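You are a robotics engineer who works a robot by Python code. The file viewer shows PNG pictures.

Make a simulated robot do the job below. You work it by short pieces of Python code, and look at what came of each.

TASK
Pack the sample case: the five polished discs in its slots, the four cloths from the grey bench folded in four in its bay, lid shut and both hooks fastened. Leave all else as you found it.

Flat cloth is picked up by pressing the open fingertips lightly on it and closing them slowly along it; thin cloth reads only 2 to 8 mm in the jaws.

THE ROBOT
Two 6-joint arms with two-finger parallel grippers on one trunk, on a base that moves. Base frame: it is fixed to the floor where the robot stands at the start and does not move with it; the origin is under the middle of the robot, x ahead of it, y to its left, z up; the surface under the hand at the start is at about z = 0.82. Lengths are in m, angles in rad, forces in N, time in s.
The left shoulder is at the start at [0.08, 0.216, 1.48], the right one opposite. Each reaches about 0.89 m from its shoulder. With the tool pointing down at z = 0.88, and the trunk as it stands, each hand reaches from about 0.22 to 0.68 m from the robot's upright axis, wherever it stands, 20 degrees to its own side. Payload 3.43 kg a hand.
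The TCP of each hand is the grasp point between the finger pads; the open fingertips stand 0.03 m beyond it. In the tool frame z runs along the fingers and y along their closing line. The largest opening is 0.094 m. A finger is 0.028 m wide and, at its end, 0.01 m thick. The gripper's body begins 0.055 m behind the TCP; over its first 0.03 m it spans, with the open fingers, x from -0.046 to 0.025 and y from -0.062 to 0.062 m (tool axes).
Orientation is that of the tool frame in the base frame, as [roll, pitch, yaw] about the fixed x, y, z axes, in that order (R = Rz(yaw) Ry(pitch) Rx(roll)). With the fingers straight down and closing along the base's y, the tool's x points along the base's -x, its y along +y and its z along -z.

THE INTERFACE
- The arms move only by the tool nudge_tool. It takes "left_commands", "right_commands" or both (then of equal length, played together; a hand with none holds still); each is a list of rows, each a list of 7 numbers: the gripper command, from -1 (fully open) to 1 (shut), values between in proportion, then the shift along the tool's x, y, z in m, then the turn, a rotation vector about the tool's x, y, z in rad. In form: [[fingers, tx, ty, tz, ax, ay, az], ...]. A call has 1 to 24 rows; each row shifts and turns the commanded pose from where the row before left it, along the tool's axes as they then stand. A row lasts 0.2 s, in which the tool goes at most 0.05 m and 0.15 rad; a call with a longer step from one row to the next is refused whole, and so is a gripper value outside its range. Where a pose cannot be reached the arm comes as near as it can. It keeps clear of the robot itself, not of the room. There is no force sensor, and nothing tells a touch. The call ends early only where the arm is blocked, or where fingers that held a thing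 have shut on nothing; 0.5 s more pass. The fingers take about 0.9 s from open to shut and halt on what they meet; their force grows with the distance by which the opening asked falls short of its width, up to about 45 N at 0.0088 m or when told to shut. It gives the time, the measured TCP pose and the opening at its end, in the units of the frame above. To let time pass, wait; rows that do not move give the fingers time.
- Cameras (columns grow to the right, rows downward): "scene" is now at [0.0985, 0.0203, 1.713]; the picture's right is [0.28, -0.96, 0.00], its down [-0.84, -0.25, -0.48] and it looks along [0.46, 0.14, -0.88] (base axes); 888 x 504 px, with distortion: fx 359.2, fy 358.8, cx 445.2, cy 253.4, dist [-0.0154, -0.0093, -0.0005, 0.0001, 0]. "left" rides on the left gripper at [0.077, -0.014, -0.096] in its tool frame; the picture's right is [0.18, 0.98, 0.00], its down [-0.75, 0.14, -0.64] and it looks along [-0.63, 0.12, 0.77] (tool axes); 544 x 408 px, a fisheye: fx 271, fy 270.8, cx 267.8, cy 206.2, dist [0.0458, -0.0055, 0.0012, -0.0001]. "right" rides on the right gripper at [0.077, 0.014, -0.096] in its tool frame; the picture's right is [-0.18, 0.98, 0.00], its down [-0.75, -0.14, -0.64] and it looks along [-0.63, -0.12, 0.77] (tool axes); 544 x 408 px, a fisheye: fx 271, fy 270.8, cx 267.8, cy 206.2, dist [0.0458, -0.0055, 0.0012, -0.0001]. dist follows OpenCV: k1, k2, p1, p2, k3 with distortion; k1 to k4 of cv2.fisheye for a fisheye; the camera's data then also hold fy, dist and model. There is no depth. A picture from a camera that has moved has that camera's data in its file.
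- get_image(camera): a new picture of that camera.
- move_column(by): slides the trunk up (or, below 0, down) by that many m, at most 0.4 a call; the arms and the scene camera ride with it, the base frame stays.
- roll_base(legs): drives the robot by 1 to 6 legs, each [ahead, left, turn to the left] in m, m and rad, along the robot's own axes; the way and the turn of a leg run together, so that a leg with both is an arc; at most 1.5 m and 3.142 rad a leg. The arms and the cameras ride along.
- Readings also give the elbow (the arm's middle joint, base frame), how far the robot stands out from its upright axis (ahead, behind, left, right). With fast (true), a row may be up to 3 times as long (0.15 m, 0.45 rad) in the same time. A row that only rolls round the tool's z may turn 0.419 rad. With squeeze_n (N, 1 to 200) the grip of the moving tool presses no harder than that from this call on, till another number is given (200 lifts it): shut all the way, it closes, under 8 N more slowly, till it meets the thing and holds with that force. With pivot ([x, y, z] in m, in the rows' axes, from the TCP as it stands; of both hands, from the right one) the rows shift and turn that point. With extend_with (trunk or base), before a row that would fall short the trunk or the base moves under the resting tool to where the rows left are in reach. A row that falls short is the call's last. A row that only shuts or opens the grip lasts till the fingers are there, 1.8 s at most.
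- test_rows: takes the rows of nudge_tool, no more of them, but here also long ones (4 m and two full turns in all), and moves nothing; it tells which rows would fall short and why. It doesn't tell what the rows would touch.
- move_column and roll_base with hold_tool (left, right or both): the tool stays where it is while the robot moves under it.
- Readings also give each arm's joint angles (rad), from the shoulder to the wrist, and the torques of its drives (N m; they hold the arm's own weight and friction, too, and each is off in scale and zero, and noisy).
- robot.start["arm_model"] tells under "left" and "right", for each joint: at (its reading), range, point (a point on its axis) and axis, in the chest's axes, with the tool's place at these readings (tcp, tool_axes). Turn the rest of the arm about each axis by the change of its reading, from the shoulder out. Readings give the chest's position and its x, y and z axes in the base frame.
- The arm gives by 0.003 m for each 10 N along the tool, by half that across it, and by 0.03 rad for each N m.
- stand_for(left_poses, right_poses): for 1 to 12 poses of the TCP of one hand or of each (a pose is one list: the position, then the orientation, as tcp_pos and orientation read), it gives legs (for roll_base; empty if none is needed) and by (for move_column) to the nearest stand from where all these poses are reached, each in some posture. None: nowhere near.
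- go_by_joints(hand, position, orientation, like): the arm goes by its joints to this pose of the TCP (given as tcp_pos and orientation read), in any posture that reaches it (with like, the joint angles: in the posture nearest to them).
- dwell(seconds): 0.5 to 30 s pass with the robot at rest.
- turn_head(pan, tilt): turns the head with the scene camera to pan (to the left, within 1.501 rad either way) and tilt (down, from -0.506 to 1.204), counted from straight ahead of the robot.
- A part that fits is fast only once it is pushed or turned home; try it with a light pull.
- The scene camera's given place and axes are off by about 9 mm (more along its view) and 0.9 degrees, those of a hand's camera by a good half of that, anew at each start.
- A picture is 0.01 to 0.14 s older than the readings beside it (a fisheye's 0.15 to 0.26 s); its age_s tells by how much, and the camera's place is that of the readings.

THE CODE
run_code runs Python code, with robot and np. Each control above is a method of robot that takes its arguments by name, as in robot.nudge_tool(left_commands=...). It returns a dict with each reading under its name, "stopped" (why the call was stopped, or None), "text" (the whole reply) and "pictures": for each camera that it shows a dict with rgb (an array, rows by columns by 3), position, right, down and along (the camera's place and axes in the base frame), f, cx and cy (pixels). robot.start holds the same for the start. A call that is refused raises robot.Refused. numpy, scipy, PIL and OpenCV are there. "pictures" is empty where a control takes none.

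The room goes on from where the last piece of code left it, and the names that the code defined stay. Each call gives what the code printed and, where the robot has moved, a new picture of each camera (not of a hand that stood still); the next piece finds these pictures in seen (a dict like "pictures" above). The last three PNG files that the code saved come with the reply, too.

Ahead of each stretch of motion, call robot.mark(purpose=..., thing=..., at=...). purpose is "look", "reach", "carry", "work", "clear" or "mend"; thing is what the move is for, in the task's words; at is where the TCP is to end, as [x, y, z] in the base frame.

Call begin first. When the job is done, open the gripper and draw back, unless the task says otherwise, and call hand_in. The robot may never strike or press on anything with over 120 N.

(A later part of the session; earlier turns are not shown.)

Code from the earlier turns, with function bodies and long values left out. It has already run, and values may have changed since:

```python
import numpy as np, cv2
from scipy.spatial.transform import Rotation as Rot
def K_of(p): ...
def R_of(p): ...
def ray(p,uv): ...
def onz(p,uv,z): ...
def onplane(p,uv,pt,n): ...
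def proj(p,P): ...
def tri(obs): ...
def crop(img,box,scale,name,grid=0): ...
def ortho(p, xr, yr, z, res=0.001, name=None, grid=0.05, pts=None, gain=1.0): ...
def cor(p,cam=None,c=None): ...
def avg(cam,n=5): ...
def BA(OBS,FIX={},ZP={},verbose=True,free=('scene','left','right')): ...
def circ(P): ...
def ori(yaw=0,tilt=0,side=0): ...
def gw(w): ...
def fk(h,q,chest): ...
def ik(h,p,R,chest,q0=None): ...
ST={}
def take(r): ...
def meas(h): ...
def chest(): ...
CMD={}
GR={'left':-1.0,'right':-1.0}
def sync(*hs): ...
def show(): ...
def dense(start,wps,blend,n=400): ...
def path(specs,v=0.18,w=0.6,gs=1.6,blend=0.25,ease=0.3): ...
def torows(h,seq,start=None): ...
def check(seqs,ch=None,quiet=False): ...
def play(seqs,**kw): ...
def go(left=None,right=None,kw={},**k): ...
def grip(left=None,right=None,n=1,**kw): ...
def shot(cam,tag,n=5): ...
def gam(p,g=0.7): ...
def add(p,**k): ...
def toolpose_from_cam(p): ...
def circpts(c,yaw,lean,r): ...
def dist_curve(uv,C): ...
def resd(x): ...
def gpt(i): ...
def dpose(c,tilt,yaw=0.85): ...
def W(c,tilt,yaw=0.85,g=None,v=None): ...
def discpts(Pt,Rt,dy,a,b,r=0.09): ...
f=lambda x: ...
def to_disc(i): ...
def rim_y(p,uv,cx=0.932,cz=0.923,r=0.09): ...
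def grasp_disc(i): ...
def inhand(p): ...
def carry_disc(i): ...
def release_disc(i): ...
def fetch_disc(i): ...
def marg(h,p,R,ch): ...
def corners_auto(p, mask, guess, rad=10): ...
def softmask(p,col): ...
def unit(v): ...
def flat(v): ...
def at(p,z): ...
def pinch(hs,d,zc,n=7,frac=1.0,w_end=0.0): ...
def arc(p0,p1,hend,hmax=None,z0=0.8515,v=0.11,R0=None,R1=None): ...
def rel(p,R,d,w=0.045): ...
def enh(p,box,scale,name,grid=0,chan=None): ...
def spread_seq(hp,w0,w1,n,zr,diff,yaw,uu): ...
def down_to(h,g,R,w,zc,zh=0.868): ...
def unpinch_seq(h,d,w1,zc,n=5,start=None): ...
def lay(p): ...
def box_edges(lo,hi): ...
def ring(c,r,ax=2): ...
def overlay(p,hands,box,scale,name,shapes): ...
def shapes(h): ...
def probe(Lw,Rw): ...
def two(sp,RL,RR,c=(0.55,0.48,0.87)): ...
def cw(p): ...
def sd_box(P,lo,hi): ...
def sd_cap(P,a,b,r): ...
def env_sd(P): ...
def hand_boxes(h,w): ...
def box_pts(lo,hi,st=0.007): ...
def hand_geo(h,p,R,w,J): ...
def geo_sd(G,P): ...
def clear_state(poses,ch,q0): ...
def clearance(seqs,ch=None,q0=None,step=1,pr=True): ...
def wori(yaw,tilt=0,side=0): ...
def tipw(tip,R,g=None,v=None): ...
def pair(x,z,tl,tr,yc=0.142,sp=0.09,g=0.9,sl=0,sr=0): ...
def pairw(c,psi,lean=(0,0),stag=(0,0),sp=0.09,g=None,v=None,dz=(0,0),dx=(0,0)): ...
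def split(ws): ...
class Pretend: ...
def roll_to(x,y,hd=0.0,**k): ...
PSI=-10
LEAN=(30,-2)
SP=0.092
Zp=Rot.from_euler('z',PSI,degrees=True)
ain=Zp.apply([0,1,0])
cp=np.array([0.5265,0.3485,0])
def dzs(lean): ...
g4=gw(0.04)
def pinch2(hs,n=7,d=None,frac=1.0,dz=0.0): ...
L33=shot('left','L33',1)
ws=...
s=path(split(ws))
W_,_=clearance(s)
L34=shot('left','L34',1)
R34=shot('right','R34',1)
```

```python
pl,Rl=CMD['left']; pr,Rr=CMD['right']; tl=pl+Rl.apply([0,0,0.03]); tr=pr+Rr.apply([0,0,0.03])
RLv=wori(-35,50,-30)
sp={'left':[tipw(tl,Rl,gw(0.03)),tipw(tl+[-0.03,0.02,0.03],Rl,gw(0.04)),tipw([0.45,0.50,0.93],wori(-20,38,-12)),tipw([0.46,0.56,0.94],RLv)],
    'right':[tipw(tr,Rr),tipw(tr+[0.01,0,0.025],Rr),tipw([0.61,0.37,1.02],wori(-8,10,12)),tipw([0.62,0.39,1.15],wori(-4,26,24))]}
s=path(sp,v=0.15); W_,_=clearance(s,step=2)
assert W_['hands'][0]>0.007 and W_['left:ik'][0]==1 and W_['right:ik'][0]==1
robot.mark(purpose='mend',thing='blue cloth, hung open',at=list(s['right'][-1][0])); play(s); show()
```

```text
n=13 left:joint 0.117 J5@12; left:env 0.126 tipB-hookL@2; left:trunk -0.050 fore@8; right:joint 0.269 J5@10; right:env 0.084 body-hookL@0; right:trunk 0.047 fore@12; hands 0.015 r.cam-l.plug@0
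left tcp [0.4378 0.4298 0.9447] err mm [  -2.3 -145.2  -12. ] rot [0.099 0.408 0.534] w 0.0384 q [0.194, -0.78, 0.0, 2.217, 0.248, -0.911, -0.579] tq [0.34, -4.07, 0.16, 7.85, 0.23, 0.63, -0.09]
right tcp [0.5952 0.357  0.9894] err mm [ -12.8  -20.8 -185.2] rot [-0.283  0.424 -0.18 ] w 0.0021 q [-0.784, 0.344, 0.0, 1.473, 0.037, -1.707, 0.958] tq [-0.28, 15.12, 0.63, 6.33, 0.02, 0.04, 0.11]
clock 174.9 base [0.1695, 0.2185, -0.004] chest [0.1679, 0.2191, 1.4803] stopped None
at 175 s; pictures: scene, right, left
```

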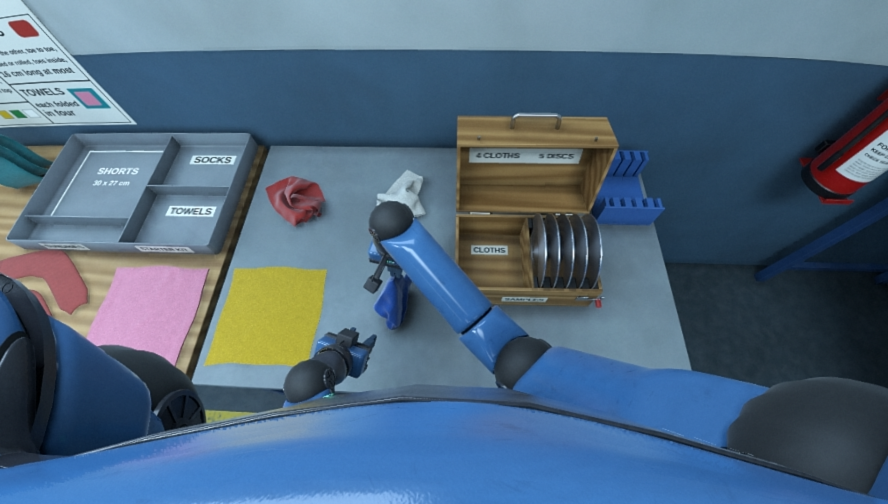

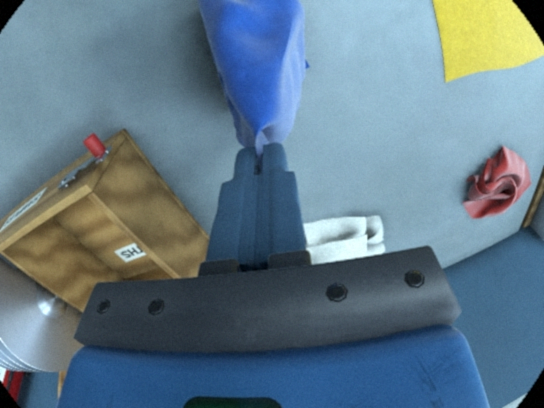

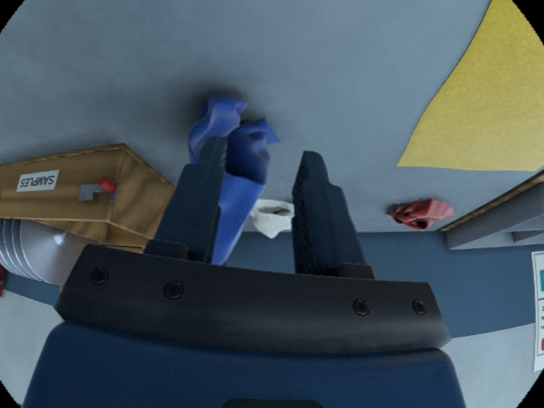

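```python
import inspect
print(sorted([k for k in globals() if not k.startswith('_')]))
print(ST)
p=shot('scene','S60',3); 
from PIL import Image
Image.fromarray(p['rgb'].astype(np.uint8)).resize((1776,1008),Image.LANCZOS).save('a.png')
pl=shot('left','L60',3); pr=shot('right','R60',3)
Image.fromarray(np.hstack([pl['rgb'],pr['rgb']]).astype(np.uint8)).resize((1632,612),Image.LANCZOS).save('b.png')
```

```text
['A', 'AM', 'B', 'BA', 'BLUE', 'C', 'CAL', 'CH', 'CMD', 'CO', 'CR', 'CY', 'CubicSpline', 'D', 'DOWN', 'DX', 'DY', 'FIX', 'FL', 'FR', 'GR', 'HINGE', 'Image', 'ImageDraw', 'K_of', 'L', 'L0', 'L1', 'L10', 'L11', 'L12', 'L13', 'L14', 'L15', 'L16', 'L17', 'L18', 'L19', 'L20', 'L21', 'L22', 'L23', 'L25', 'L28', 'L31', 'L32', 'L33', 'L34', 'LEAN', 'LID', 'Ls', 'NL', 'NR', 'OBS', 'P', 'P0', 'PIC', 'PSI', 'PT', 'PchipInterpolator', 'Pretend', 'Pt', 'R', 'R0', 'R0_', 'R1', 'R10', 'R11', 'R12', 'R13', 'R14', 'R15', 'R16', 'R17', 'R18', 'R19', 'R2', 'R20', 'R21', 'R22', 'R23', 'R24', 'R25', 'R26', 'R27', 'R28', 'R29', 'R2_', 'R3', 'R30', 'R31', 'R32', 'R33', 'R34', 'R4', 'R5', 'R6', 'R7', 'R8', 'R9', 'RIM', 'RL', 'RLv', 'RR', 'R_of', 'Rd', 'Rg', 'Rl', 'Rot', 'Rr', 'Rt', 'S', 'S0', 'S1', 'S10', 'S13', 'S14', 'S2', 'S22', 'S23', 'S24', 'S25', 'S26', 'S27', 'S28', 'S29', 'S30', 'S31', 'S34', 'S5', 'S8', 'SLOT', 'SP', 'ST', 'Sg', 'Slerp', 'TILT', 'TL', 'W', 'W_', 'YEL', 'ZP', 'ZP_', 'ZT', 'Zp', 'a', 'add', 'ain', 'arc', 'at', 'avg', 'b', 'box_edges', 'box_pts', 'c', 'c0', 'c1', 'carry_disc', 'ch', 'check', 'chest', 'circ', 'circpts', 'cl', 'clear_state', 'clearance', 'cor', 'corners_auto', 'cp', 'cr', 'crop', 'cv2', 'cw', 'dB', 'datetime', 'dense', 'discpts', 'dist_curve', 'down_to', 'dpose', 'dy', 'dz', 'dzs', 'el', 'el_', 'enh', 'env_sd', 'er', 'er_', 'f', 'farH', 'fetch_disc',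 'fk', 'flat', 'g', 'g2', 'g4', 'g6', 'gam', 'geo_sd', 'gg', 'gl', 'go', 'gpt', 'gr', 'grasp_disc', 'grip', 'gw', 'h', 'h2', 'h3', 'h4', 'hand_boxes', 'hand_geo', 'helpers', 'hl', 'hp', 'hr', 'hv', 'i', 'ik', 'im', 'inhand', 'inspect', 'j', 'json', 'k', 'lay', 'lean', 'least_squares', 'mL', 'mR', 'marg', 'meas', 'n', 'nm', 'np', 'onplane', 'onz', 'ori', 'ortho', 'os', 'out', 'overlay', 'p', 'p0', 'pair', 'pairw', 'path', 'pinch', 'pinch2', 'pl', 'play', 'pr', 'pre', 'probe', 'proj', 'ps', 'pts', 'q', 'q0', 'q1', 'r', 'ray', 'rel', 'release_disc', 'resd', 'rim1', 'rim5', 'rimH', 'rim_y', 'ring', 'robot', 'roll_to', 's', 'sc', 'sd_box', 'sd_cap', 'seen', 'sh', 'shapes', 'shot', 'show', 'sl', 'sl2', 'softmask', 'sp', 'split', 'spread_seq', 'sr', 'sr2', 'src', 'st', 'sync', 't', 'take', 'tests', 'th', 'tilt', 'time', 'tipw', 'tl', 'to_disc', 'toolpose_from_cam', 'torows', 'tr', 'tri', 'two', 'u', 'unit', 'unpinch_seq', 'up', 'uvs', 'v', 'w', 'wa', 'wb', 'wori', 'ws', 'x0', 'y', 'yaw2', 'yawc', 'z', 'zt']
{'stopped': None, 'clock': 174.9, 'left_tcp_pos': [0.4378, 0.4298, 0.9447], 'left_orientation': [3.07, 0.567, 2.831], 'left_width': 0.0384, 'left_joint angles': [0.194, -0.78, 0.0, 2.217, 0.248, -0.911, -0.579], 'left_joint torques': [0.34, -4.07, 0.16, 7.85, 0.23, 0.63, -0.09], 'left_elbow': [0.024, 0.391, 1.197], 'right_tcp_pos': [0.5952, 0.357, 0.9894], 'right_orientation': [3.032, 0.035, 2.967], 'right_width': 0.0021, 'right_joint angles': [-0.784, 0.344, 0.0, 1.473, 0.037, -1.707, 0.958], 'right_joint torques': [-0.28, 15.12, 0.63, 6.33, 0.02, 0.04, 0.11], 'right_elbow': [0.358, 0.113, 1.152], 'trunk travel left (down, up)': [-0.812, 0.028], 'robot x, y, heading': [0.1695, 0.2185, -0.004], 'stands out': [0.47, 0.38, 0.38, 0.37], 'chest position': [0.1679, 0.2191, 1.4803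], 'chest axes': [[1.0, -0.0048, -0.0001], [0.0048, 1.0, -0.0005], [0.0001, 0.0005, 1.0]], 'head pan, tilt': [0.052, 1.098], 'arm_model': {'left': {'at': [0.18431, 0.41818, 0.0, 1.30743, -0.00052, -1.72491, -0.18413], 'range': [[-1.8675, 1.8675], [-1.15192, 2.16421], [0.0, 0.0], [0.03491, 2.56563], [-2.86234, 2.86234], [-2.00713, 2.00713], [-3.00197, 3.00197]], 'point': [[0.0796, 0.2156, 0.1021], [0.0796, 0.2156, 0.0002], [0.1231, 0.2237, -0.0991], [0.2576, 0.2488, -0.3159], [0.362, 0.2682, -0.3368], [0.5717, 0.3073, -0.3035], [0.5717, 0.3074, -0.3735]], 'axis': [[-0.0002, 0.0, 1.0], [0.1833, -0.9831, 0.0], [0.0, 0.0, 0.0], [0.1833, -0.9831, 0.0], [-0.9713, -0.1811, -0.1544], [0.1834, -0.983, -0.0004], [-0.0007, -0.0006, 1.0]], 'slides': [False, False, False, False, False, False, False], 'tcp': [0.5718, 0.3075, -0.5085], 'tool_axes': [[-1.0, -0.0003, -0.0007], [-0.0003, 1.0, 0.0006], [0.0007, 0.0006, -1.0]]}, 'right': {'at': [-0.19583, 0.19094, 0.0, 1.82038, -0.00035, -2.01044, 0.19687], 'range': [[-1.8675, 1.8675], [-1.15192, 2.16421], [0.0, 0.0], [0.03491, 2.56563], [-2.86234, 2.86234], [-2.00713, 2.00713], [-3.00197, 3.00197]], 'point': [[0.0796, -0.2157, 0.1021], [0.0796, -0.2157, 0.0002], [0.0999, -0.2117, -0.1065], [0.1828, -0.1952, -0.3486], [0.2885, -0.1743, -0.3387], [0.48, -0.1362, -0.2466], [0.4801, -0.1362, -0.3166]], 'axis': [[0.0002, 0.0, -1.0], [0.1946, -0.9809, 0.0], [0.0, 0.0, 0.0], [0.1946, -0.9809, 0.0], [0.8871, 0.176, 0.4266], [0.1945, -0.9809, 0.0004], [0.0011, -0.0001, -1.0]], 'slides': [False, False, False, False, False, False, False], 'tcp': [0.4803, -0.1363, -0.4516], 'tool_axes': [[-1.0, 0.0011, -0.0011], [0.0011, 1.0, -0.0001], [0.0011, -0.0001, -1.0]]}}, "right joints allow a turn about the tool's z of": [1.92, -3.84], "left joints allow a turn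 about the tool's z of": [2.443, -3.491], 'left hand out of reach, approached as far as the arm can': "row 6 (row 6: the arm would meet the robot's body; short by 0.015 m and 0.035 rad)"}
at 175 s; pictures: a.png, b.png
```

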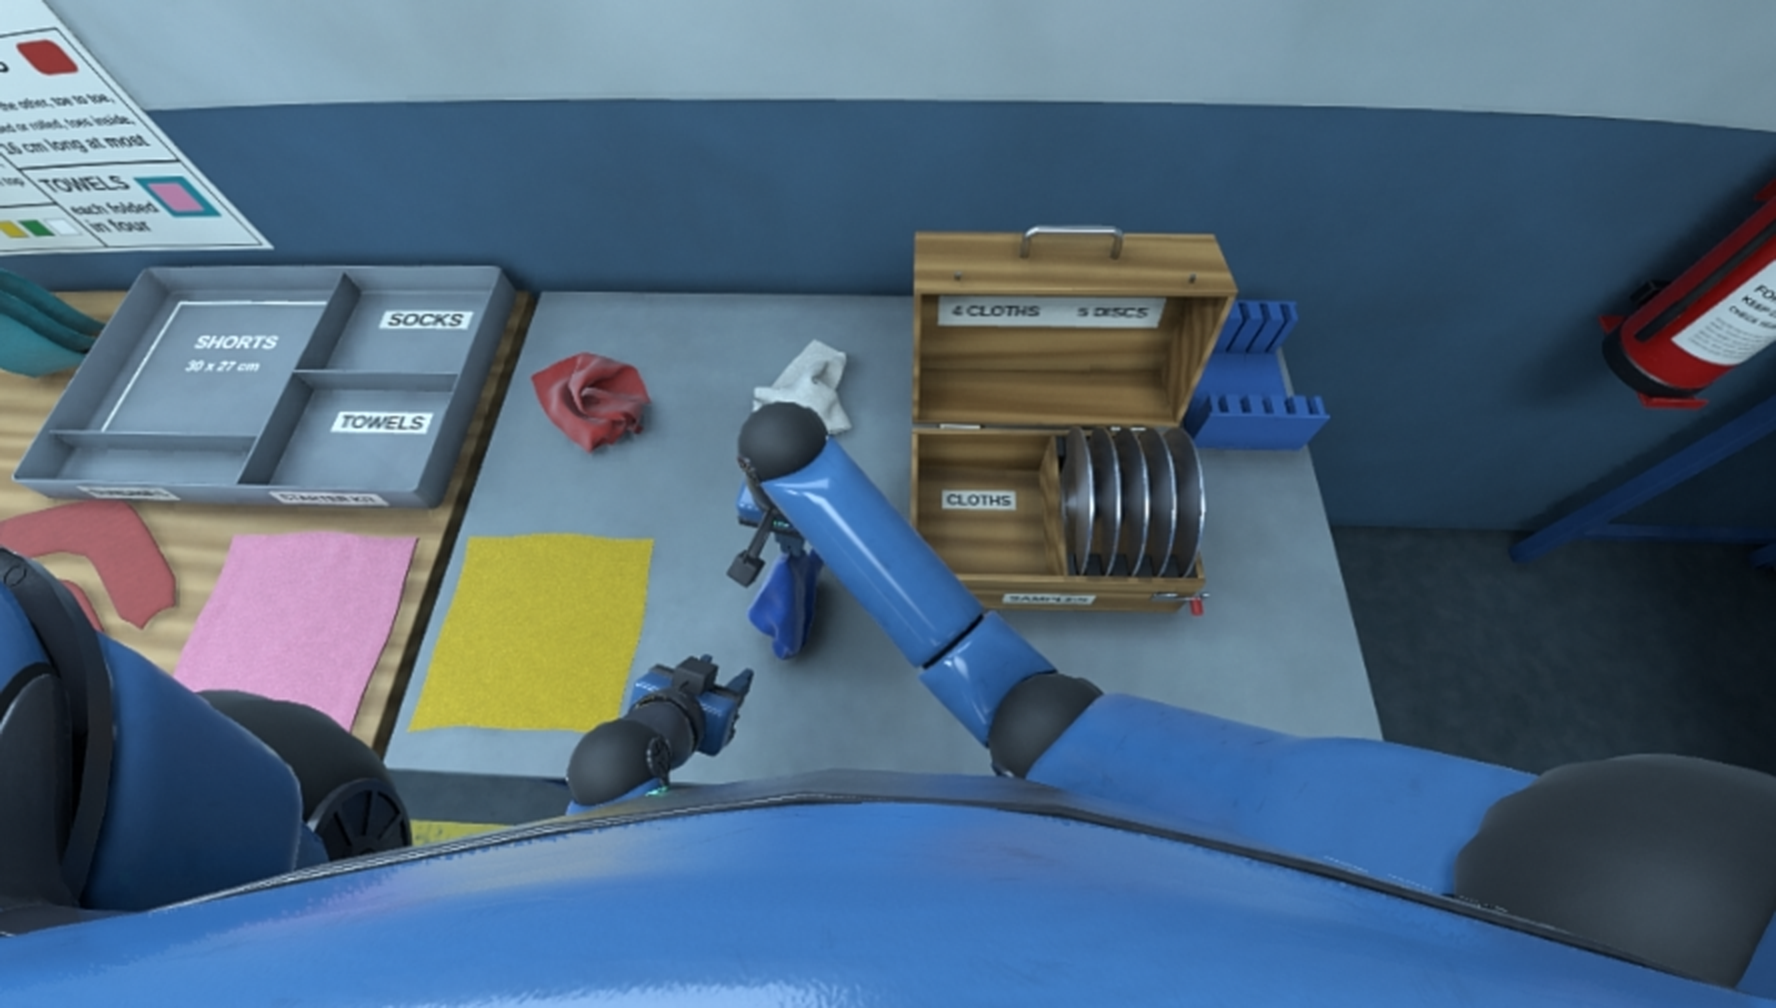

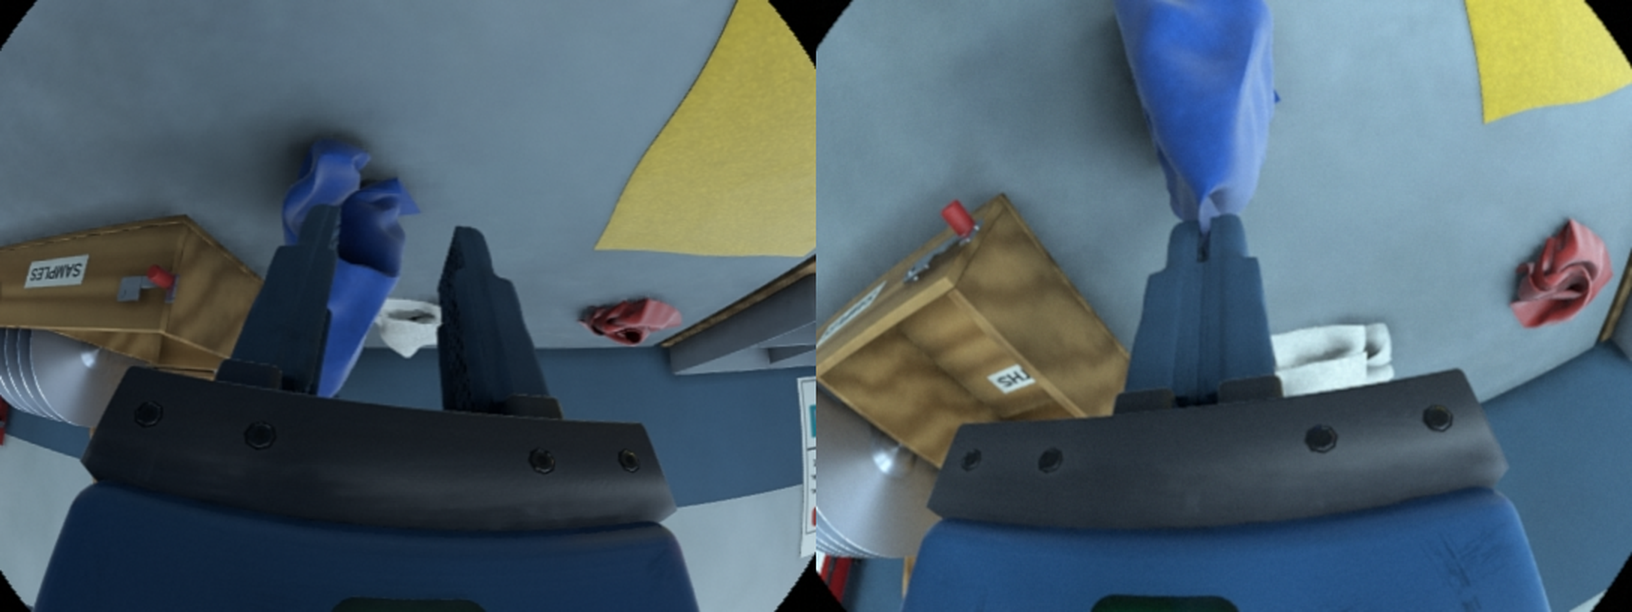

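```python
src2='''
def play(seqs,**kw):
    n=len(next(iter(seqs.values()))); k=int(np.ceil(n/24)); cuts=[round(i*n/k) for i in range(k+1)]
    for a,b in zip(cuts,cuts[1:]):
        args={h+'_commands':torows(h,s[a:b]) for h,s in seqs.items()}
        r=take(robot.nudge_tool(**args,**kw))
        for h,s in seqs.items(): CMD[h]=(s[b-1][0],s[b-1][1]); GR[h]=s[b-1][2]
        short=[k_ for k_ in r if 'out of reach' in k_]
        if r['stopped'] or short:
            print('STOPPED:',r['stopped'],short); print(r['text']); sync(); raise RuntimeError('stopped')
    return r
def safe(seqs,env=0.006,hands=0.006,trunk=0.0,step=1,pr=True,**k):
    W,q=clearance(seqs,step=step,pr=pr,**k); bad=[]
    for n,(v,nm,i) in W.items():
        t=n.split(':')[-1]
        lim={'ik':0,'joint':0.02,'env':env,'table':0.004,'trunk':trunk,'hands':hands}[t]
        if v<lim: bad.append((n,round(v,3),nm,i))
    if bad: print('UNSAFE',bad)
    return not bad
def tip(h,m=False):
    p,R=meas(h) if m else CMD[h]; return p+R.apply([0,0,0.03])
def big(p,name,s=2,g=1.0):
    a=(255*(p['rgb']/255.)**g).astype(np.uint8); Image.fromarray(a).resize((int(a.shape[1]*s),int(a.shape[0]*s)),Image.LANCZOS).save(name)
'''
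exec(src2); open('helpers.py','a').write(src2)
ST.pop('left hand out of reach, approached as far as the arm can',None)
sync(); show()
for tl,yw,T in[(60,-90,(0.60,0.57,0.99)),(60,-70,(0.57,0.56,0.99)),(65,-60,(0.55,0.55,0.99)),(70,-90,(0.62,0.55,1.0))]:
    s=path({'left':[tipw((0.51,0.50,0.95),ori(-40,42),gw(0.04)),tipw(T,ori(yw,tl),gw(0.05))],
            'right':[tipw((0.61,0.375,1.06),wori(-6,13,14)),tipw((0.62,0.39,1.16),wori(-4,26,24))]})
    print(tl,yw,T); safe(s); check(s)
```

```text
left tcp [0.4378 0.4298 0.9447] err mm [0. 0. 0.] rot [0. 0. 0.] w 0.0384 q [0.194, -0.78, 0.0, 2.217, 0.248, -0.911, -0.579] tq [0.34, -4.07, 0.16, 7.85, 0.23, 0.63, -0.09]
right tcp [0.5952 0.357  0.9894] err mm [0. 0. 0.] rot [0. 0. 0.] w 0.0021 q [-0.784, 0.344, 0.0, 1.473, 0.037, -1.707, 0.958] tq [-0.28, 15.12, 0.63, 6.33, 0.02, 0.04, 0.11]
clock 174.9 base [0.1695, 0.2185, -0.004] chest [0.1679, 0.2191, 1.4803] stopped None
60 -90 (0.6, 0.57, 0.99)
n=13 left:ik -0.045 @12; left:joint 0.000 J5@8; left:env 0.161 cam-tray@12; left:trunk -0.008 fore@2; right:joint 0.225 J5@4; right:env 0.126 tipB-hookL@0; right:trunk 0.048 fore@12; hands 0.086 r.cam-l.plug@0
UNSAFE [('left:ik', np.float64(-0.045), '', 12), ('left:joint', np.float64(0.0), 'J5', 8), ('left:trunk', np.float64(-0.008), np.str_('fore'), 2)]
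left rows 13 ik err 0.0450 margin 0.00 joint 5 at [0.555 0.56  0.991] elbow z min 1.117 max step 0.35 q end [ 0.77  0.36  0.    1.12  0.89 -2.01 -2.08]
right rows 13 ik err 0.0000 margin 0.22 joint 5 at [0.604 0.368 1.094] elbow z min 1.149 max step 0.08 q end [-0.81  0.34  0.    2.03 -0.01 -1.76  0.77]
60 -70 (0.57, 0.56, 0.99)
n=11 left:ik -0.015 @10; left:joint 0.000 J5@9; left:env 0.183 tipB-hookL@0; left:trunk -0.007 fore@2; right:joint 0.225 J5@5; right:env 0.125 tipB-hookL@0; right:trunk 0.048 fore@10; hands 0.085 r.cam-l.plug@0
UNSAFE [('left:ik', np.float64(-0.015), '', 10), ('left:joint', np.float64(0.0), 'J5', 9), ('left:trunk', np.float64(-0.007), np.str_('fore'), 2)]
left rows 11 ik err 0.0146 margin 0.00 joint 5 at [0.556 0.579 1.003] elbow z min 1.116 max step 0.34 q end [ 0.9   0.11  0.    1.51  1.   -2.01 -1.81]
right rows 11 ik err 0.0000 margin 0.23 joint 5 at [0.604 0.37  1.109] elbow z min 1.149 max step 0.08 q end [-0.81  0.34  0.    2.03 -0.01 -1.76  0.77]
65 -60 (0.55, 0.55, 0.99)
n=10 left:joint 0.001 J5@9; left:env 0.183 tipB-hookL@0; left:trunk -0.007 fore@2; right:joint 0.225 J5@4; right:env 0.125 tipB-hookL@0; right:trunk 0.048 fore@9; hands 0.085 r.cam-l.plug@0
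UNSAFE [('left:joint', np.float64(0.001), 'J5', 9), ('left:trunk', np.float64(-0.007), np.str_('fore'), 2)]
left rows 10 ik err 0.0000 margin 0.00 joint 5 at [0.536 0.574 1.003] elbow z min 1.116 max step 0.34 q end [ 1.    0.01  0.    1.59  1.1  -2.01 -1.76]
right rows 10 ik err 0.0000 margin 0.23 joint 5 at [0.604 0.368 1.094] elbow z min 1.149 max step 0.08 q end [-0.81  0.34  0.    2.03 -0.01 -1.76  0.77]
70 -90 (0.62, 0.55, 1.0)
n=14 left:ik -0.038 @12; left:joint 0.000 J3@13; left:env 0.140 fore-tray@13; left:trunk -0.007 fore@2; right:joint 0.225 J5@5; right:env 0.125 tipB-hookL@0; right:trunk 0.048 fore@13; hands 0.085 r.cam-l.plug@0
UNSAFE [('left:ik', np.float64(-0.038), '', 12), ('left:joint', np.float64(0.0), 'J3', 13), ('left:trunk', np.float64(-0.007), np.str_('fore'), 2)]
left rows 14 ik err 0.0382 margin 0.00 joint 3 at [0.62  0.578 1.01 ] elbow z min 1.116 max step 0.99 q end [ 0.73  0.87  0.    0.03  0.82 -1.96 -2.48]
right rows 14 ik err 0.0000 margin 0.22 joint 5 at [0.604 0.369 1.103] elbow z min 1.149 max step 0.08 q end [-0.81  0.34  0.    2.03 -0.01 -1.76  0.77]
at 175 s; pictures: none, as the robot has not moved
```

```python
s=path({'right':[tipw((0.615,0.37,1.05),wori(-6,10,14)),tipw((0.67,0.39,1.135),wori(-4,16,24))]},v=0.16)
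if safe(s,trunk=-0.012):
    robot.mark(purpose='mend',thing='blue cloth',at=[float(a) for a in s['right'][-1][0]])
    play(s); show()
    S61=shot('scene','S61',2); L61=shot('left','L61',2); R61=shot('right','R61',2)
    crop(S61['rgb'],(320,160,480,350),5,'a.png',20)
    Image.fromarray(np.hstack([L61['rgb'][::-1,::-1],R61['rgb'][::-1,::-1]])).resize((1904,714),Image.LANCZOS).save('b.png')
```

```text
n=8 left:joint 0.351 J3@0; left:env 0.179 tipB-hookL@0; left:trunk 0.003 fore@0; right:joint 0.222 J5@3; right:env 0.126 tipB-hookL@0; right:trunk 0.054 fore@0; hands 0.089 r.cam-l.plug@0
left tcp [0.4378 0.4294 0.9448] err mm [ 0.  -0.4  0.1] rot [ 0.002 -0.001 -0.001] w 0.0384 q [0.194, -0.78, 0.0, 2.217, 0.248, -0.911, -0.579] tq [0.11, -4.39, 0.21, 7.95, 0.22, 0.63, -0.07]
right tcp [0.662  0.3763 1.1619] err mm [-0.4 -1.5  0.6] rot [ 0.008 -0.     0.003] w 0.0021 q [-0.675, 0.459, 0.0, 1.787, 0.173, -1.765, 0.754] tq [-0.66, 15.86, 0.77, 5.28, 0.18, 0.59, 0.04]
clock 177.2 base [0.1695, 0.2185, -0.004] chest [0.1679, 0.2185, 1.4803] stopped None
at 182 s; pictures: scene, right, a.png, b.png
```

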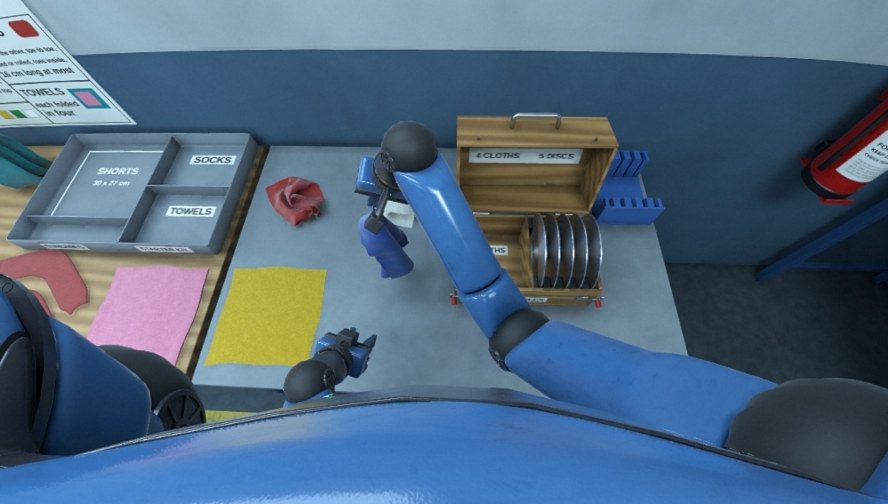

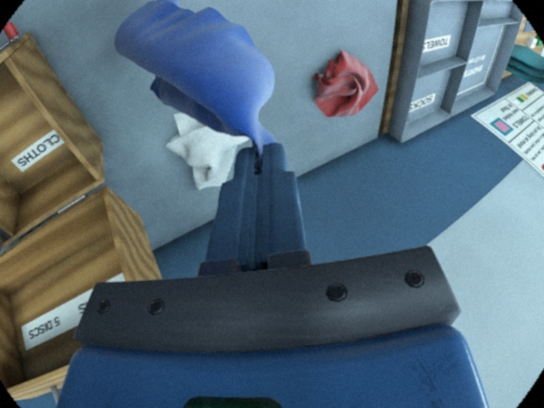

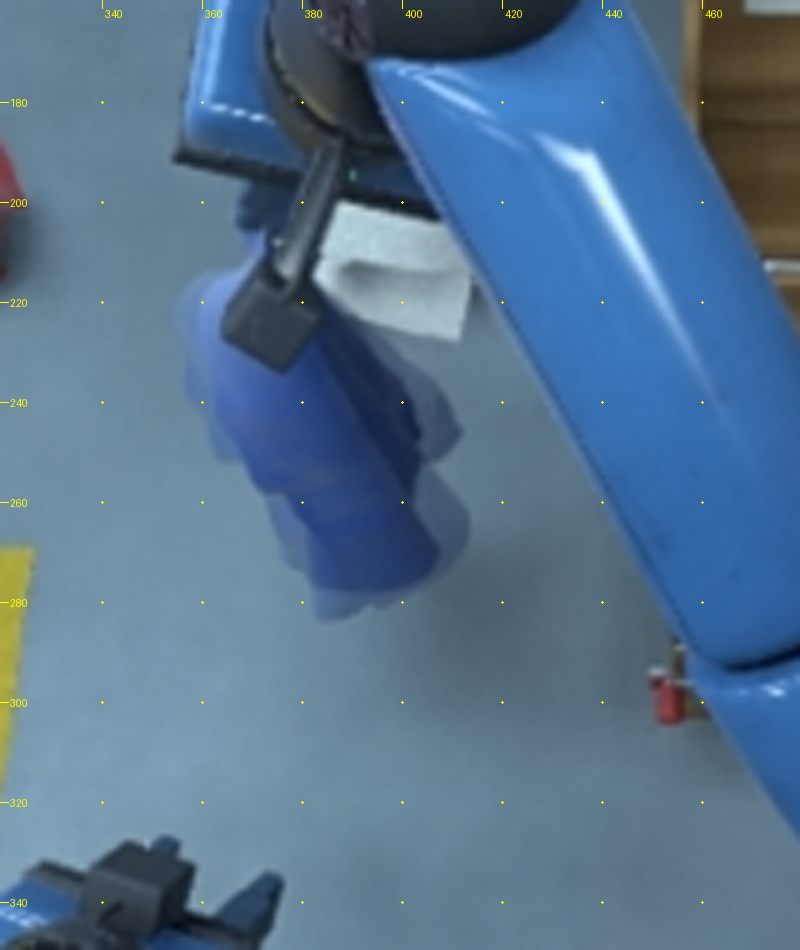

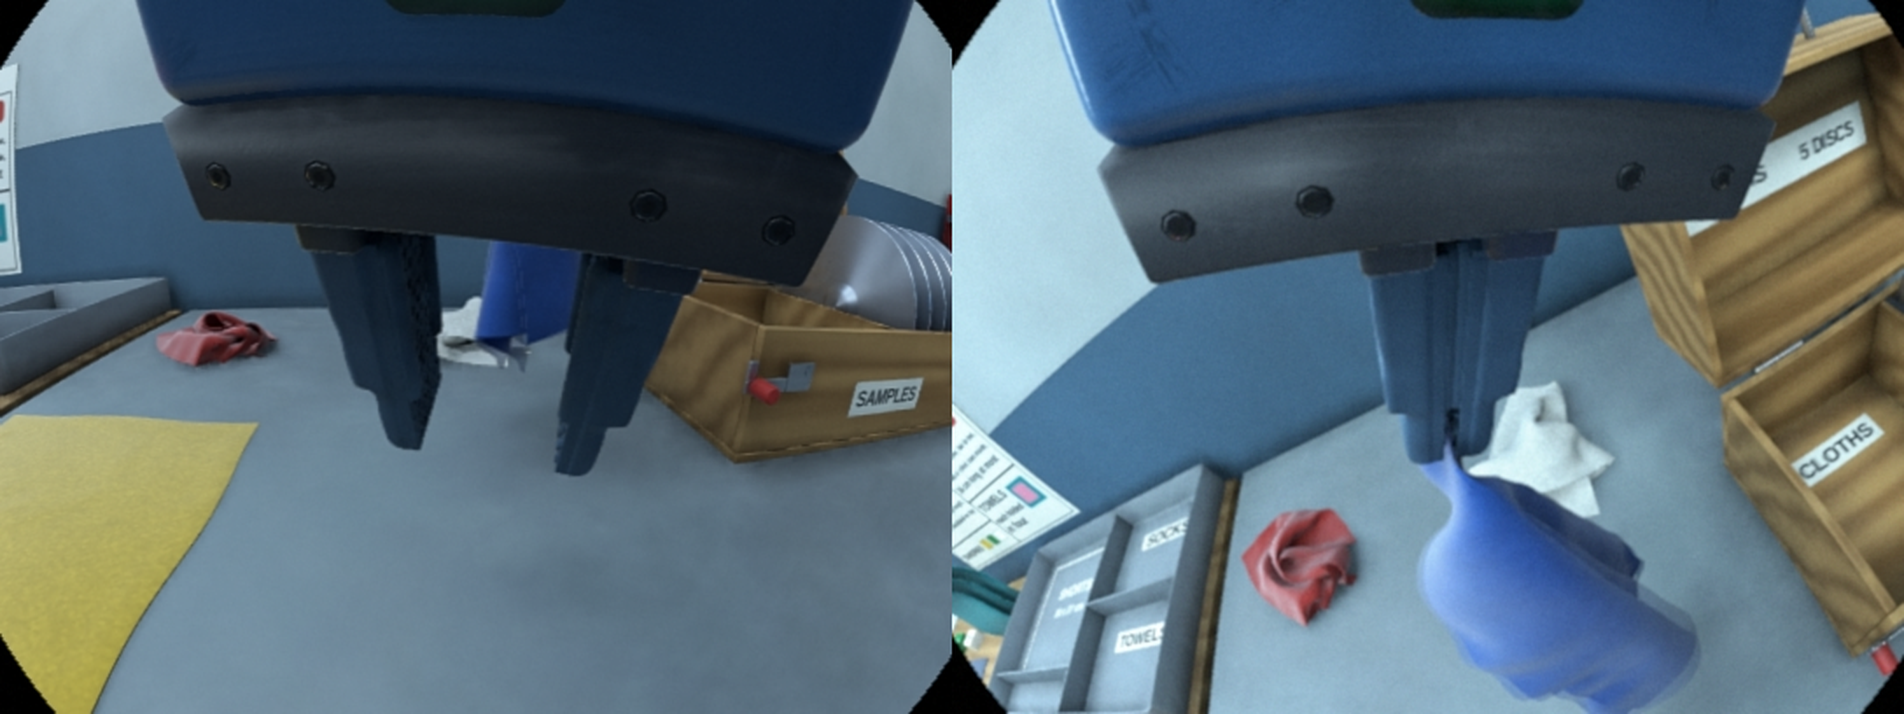

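```python
def three(tag,n=1):
    return shot('scene','S'+tag,n),shot('left','L'+tag,n),shot('right','R'+tag,n)
def flipcrop(p,box,s,g=0.7):
    x0,y0,x1,y1=box; a=(255*(p['rgb']/255.)**g).astype(np.uint8)[y0:y1,x0:x1][::-1,::-1]
    return Image.fromarray(a).resize((int((x1-x0)*s),int((y1-y0)*s)),Image.LANCZOS)
S62,L62,R62=three('62',1)
crop(gam(S62,0.7)['rgb'] if isinstance(gam(S62,0.7),dict) else gam(S62,0.7),(340,180,440,300),8,'a.png',20)
flipcrop(L62,(180,170,340,290),7,0.6).save('b.png')
flipcrop(R62,(90,0,320,190),5,0.7).save('c.png')
```

```text
at 183 s; pictures: a.png, b.png, c.png
```

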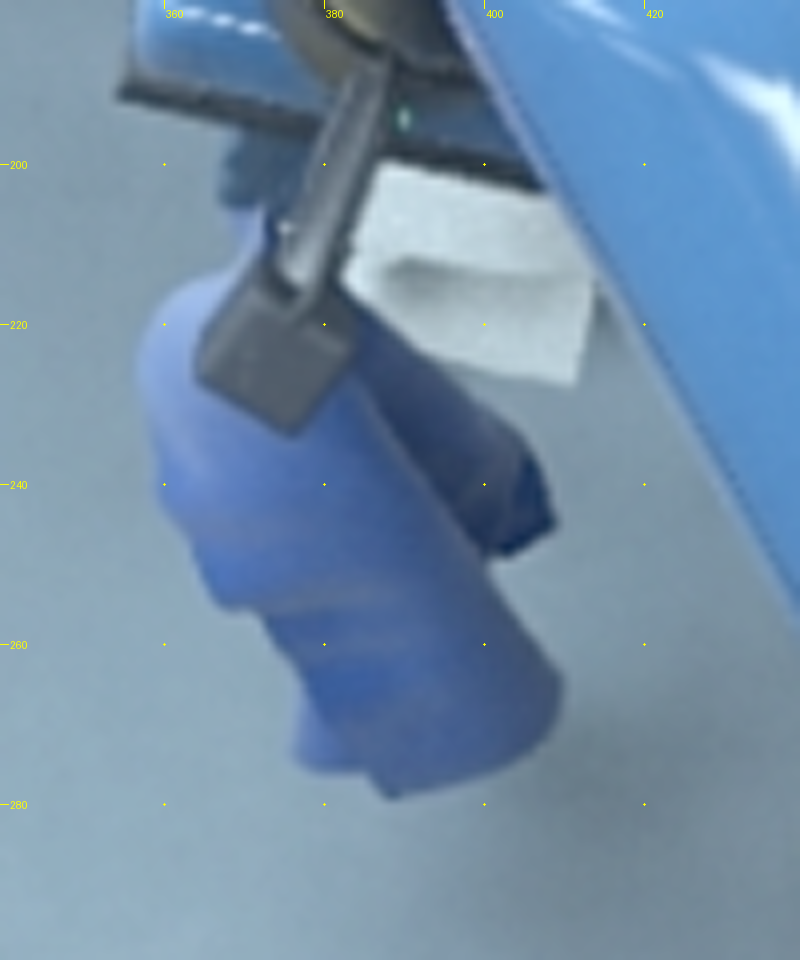

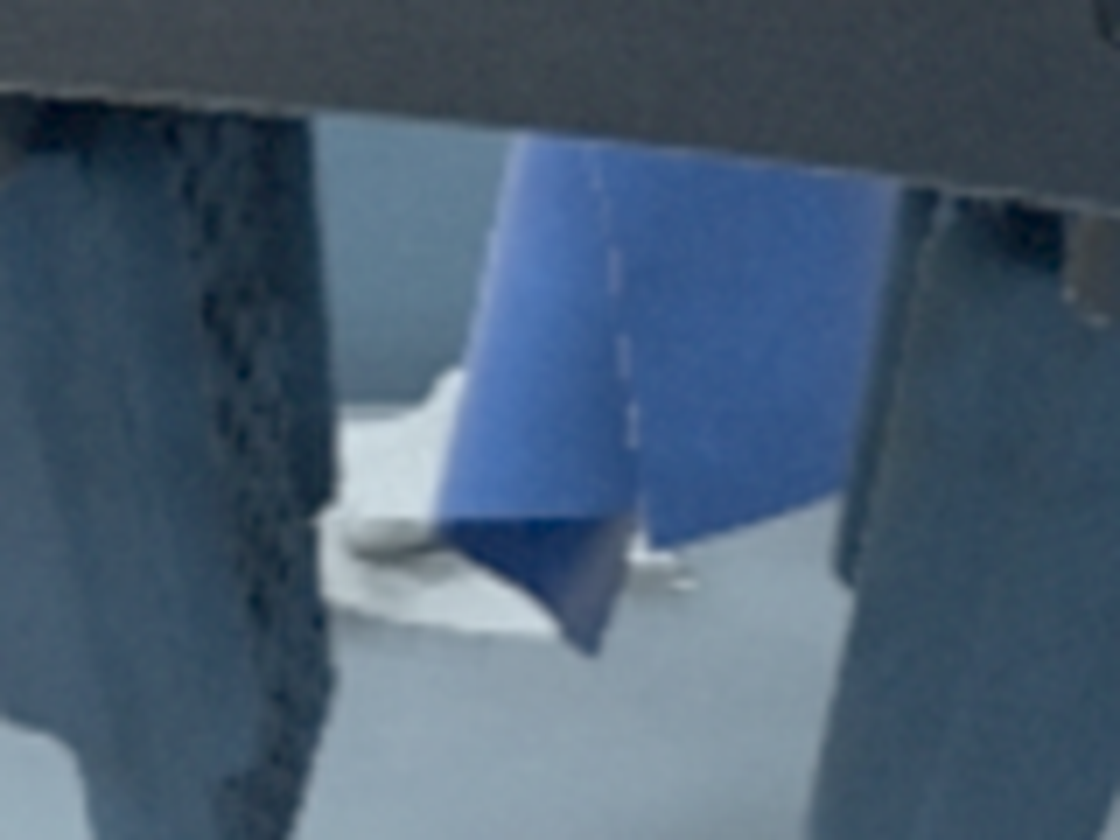

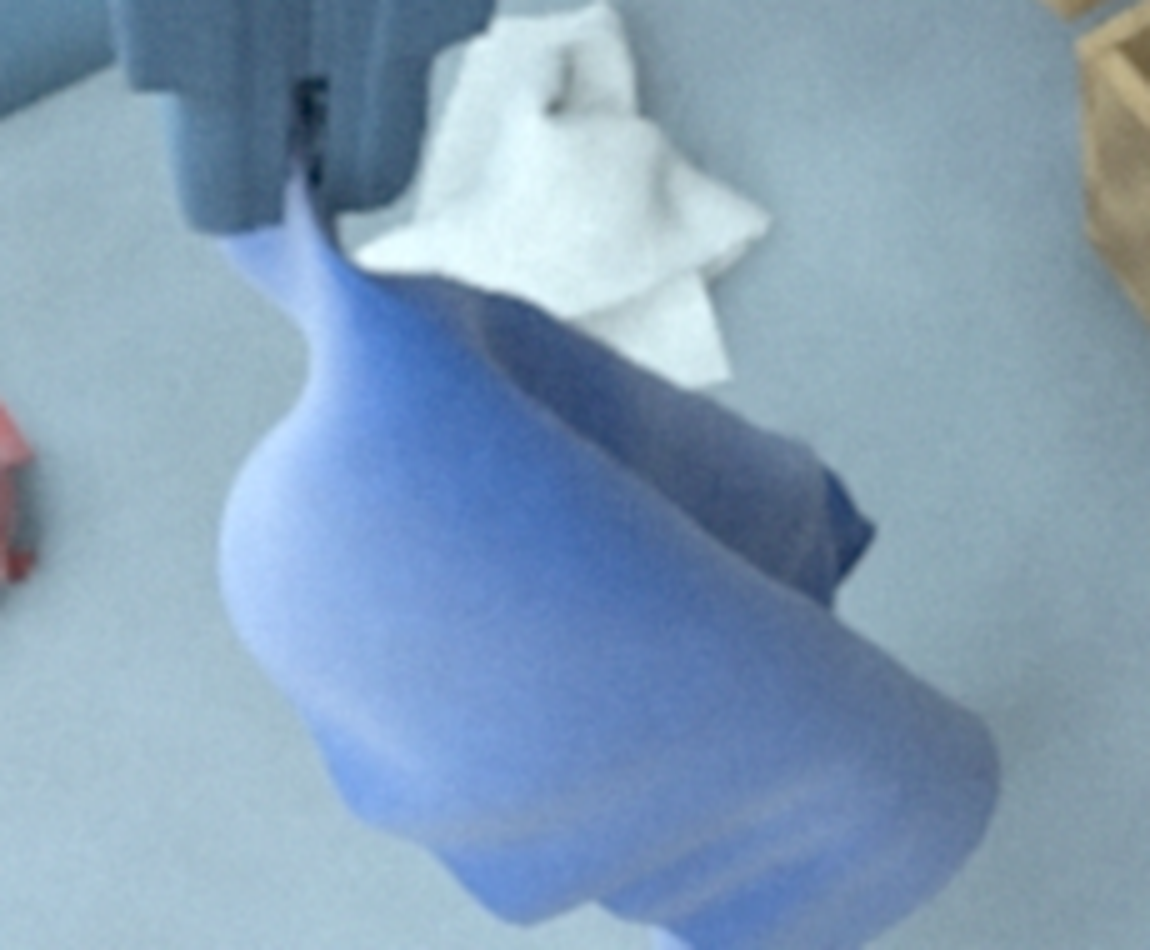

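```python
def unflip(box,s,u,v): return (box[2]-u/s-0.5, box[3]-v/s-0.5)
T=tip('right',True); print('tip',T)
bl=(180,170,340,290); br=(90,0,320,190)
Lp={'C':unflip(bl,7,595,657),'D':unflip(bl,7,650,548),'lobeL':unflip(bl,7,440,522),'r':unflip(bl,7,838,495)}
Sp={'a':(388.3,279.3),'b':(376.5,274.5),'c':(408.5,244.5),'d':(409,265),'e':(367,255),'f':(402,249)}
Rp={'a':unflip(br,5,875,528),'b':unflip(br,5,520,922),'c':unflip(br,5,1000,770)}
for a,ua in Lp.items():
    for b,ub in Sp.items():
        X,e=tri([(cor(L62),ua),(cor(S62),ub)])[:2]
        if np.max(np.abs(e))<4: print(a,b,np.round(X,3),np.round(e,1),'dist',round(np.linalg.norm(X-T),3))
for a,ua in Rp.items():
    for b,ub in Sp.items():
        X,e=tri([(cor(R62),ua),(cor(S62),ub)])[:2]
        if np.max(np.abs(e))<4: print('R',a,b,np.round(X,3),np.round(e,1),'dist',round(np.linalg.norm(X-T),3))
print(cor(L62)['position'],cor(R62)['position'],cor(S62)['position'])
```

```text
tip [0.6695 0.3887 1.1357]
C a [0.606 0.394 0.882] [[-1.  -0.4]
 [-0.4 -0.2]] dist 0.262
C c [0.735 0.365 0.834] [[-3.5 -1.4]
 [-2.  -0.9]] dist 0.31
C f [0.712 0.374 0.844] [[-0.4 -0.2]
 [-0.2 -0.1]] dist 0.295
D a [0.597 0.389 0.903] [[-0.3 -0.1]
 [-0.1 -0.1]] dist 0.244
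D c [0.717 0.358 0.866] [[-2.9 -1.2]
 [-1.7 -0.8]] dist 0.275
D f [0.696 0.368 0.874] [[0.2 0.1]
 [0.1 0.1]] dist 0.264
lobeL b [0.608 0.42  0.904] [[-0.7 -0.3]
 [-0.3 -0.1]] dist 0.242
r d [0.64  0.344 0.9  ] [[-1.6 -0.7]
 [-0.8 -0.4]] dist 0.242
R a c [0.682 0.343 0.929] [[ 0.2 -1.2]
 [ 0.3 -0.5]] dist 0.212
R b e [0.613 0.423 1.   ] [[-0.3  0.1]
 [-0.1 -0. ]] dist 0.151
R c d [0.622 0.338 0.933] [[-0.9  1.6]
 [-0.6  0.4]] dist 0.214
[0.3245 0.4487 0.9827] [0.5643 0.3579 1.2314] [0.2616 0.2216 1.7067]
at 183 s; pictures: none, as the robot has not moved
```

```python
s=path({'right':[tipw((0.645,0.395,1.095),wori(-4,17,24)),tipw((0.545,0.335,0.985),wori(-8,20,22)),tipw((0.44,0.24,0.875),wori(-15,18,18))]},v=0.12)
if safe(s,trunk=-0.012):
    robot.mark(purpose='mend',thing='blue cloth',at=[float(a) for a in s['right'][-1][0]])
    play(s); show()
    S63,L63,R63=three('63',2)
    ortho(cor(gam(S63,0.7)),(0.36,0.80),(0.14,0.58),0.823,0.0005,'a.png')
    ortho(cor(gam(L63,0.7)),(0.36,0.80),(0.14,0.58),0.823,0.0005,'b.png')
    ortho(cor(gam(R63,0.7)),(0.36,0.80),(0.14,0.58),0.823,0.0005,'c.png')
```

```text
n=18 left:joint 0.351 J3@0; left:env 0.179 tipB-hookL@0; left:trunk 0.003 fore@0; right:joint 0.260 J5@0; right:env 0.057 tipB-hookL@13; right:trunk 0.050 fore@7; hands 0.068 l.body-r.cam@9
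left tcp [0.4377 0.4293 0.9449] err mm [-0.1 -0.5  0.2] rot [ 0.002 -0.001 -0.001] w 0.0384 q [0.194, -0.78, 0.0, 2.217, 0.248, -0.911, -0.579] tq [0.08, -4.42, 0.11, 7.84, 0.2, 0.67, -0.05]
right tcp [0.4307 0.2314 0.9009] err mm [-0.5  0.7 -1.2] rot [ 0.006 -0.004  0.005] w 0.0021 q [-0.93, -0.41, 0.0, 1.948, -0.052, -1.093, 1.147] tq [-0.13, 2.13, 1.04, 5.6, 0.04, 0.44, 0.2]
clock 187.2 base [0.1695, 0.2185, -0.004] chest [0.1677, 0.2183, 1.4803] stopped None
Traceback (most recent call last):
  File "code81", line 7, in <module>
    ortho(cor(gam(S63,0.7)),(0.36,0.80),(0.14,0.58),0.823,0.0005,'a.png')
          ~~~^^^^^^^^^^^^^^
IndexError: only integers, slices (`:`), ellipsis (`...`), numpy.newaxis (`None`) and integer or boolean arrays are valid indices
at 187 s; pictures: scene, right
```

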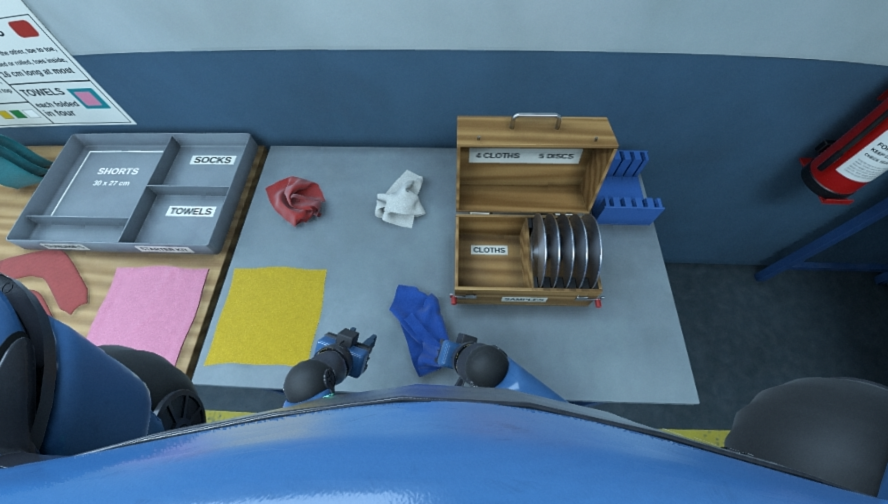

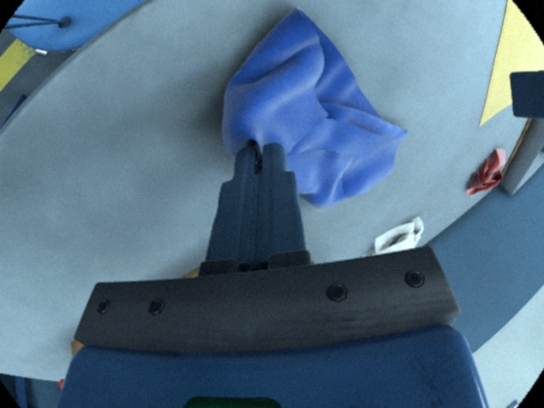

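```python
src3='''
def G_(p,g=0.7):
    q=dict(p); q['rgb']=(255*(p['rgb']/255.)**g).astype(np.uint8); return q
def orth(p,xr,yr,name,z=0.823,res=0.0005,g=0.7,grid=0.05,pts=None):
    return ortho(cor(G_(p,g)),xr,yr,z,res,name,grid,pts)
def three(tag,n=1):
    return shot('scene','S'+tag,n),shot('left','L'+tag,n),shot('right','R'+tag,n)
def flipcrop(p,box,s,g=0.7):
    x0,y0,x1,y1=box; a=(255*(p['rgb']/255.)**g).astype(np.uint8)[y0:y1,x0:x1][::-1,::-1]
    return Image.fromarray(a).resize((int((x1-x0)*s),int((y1-y0)*s)),Image.LANCZOS)
def unflip(box,s,u,v): return (box[2]-u/s-0.5, box[3]-v/s-0.5)
'''
exec(src3); open('helpers.py','a').write(src3)
S63,L63,R63=three('63',6)
orth(S63,(0.34,0.68),(0.16,0.48),'a.png',res=0.0004)
orth(L63,(0.34,0.68),(0.16,0.48),'b.png',res=0.0004)
orth(R63,(0.34,0.68),(0.16,0.48),'c.png',res=0.0004,g=0.9)
```

```text
at 187 s; pictures: a.png, b.png, c.png
```

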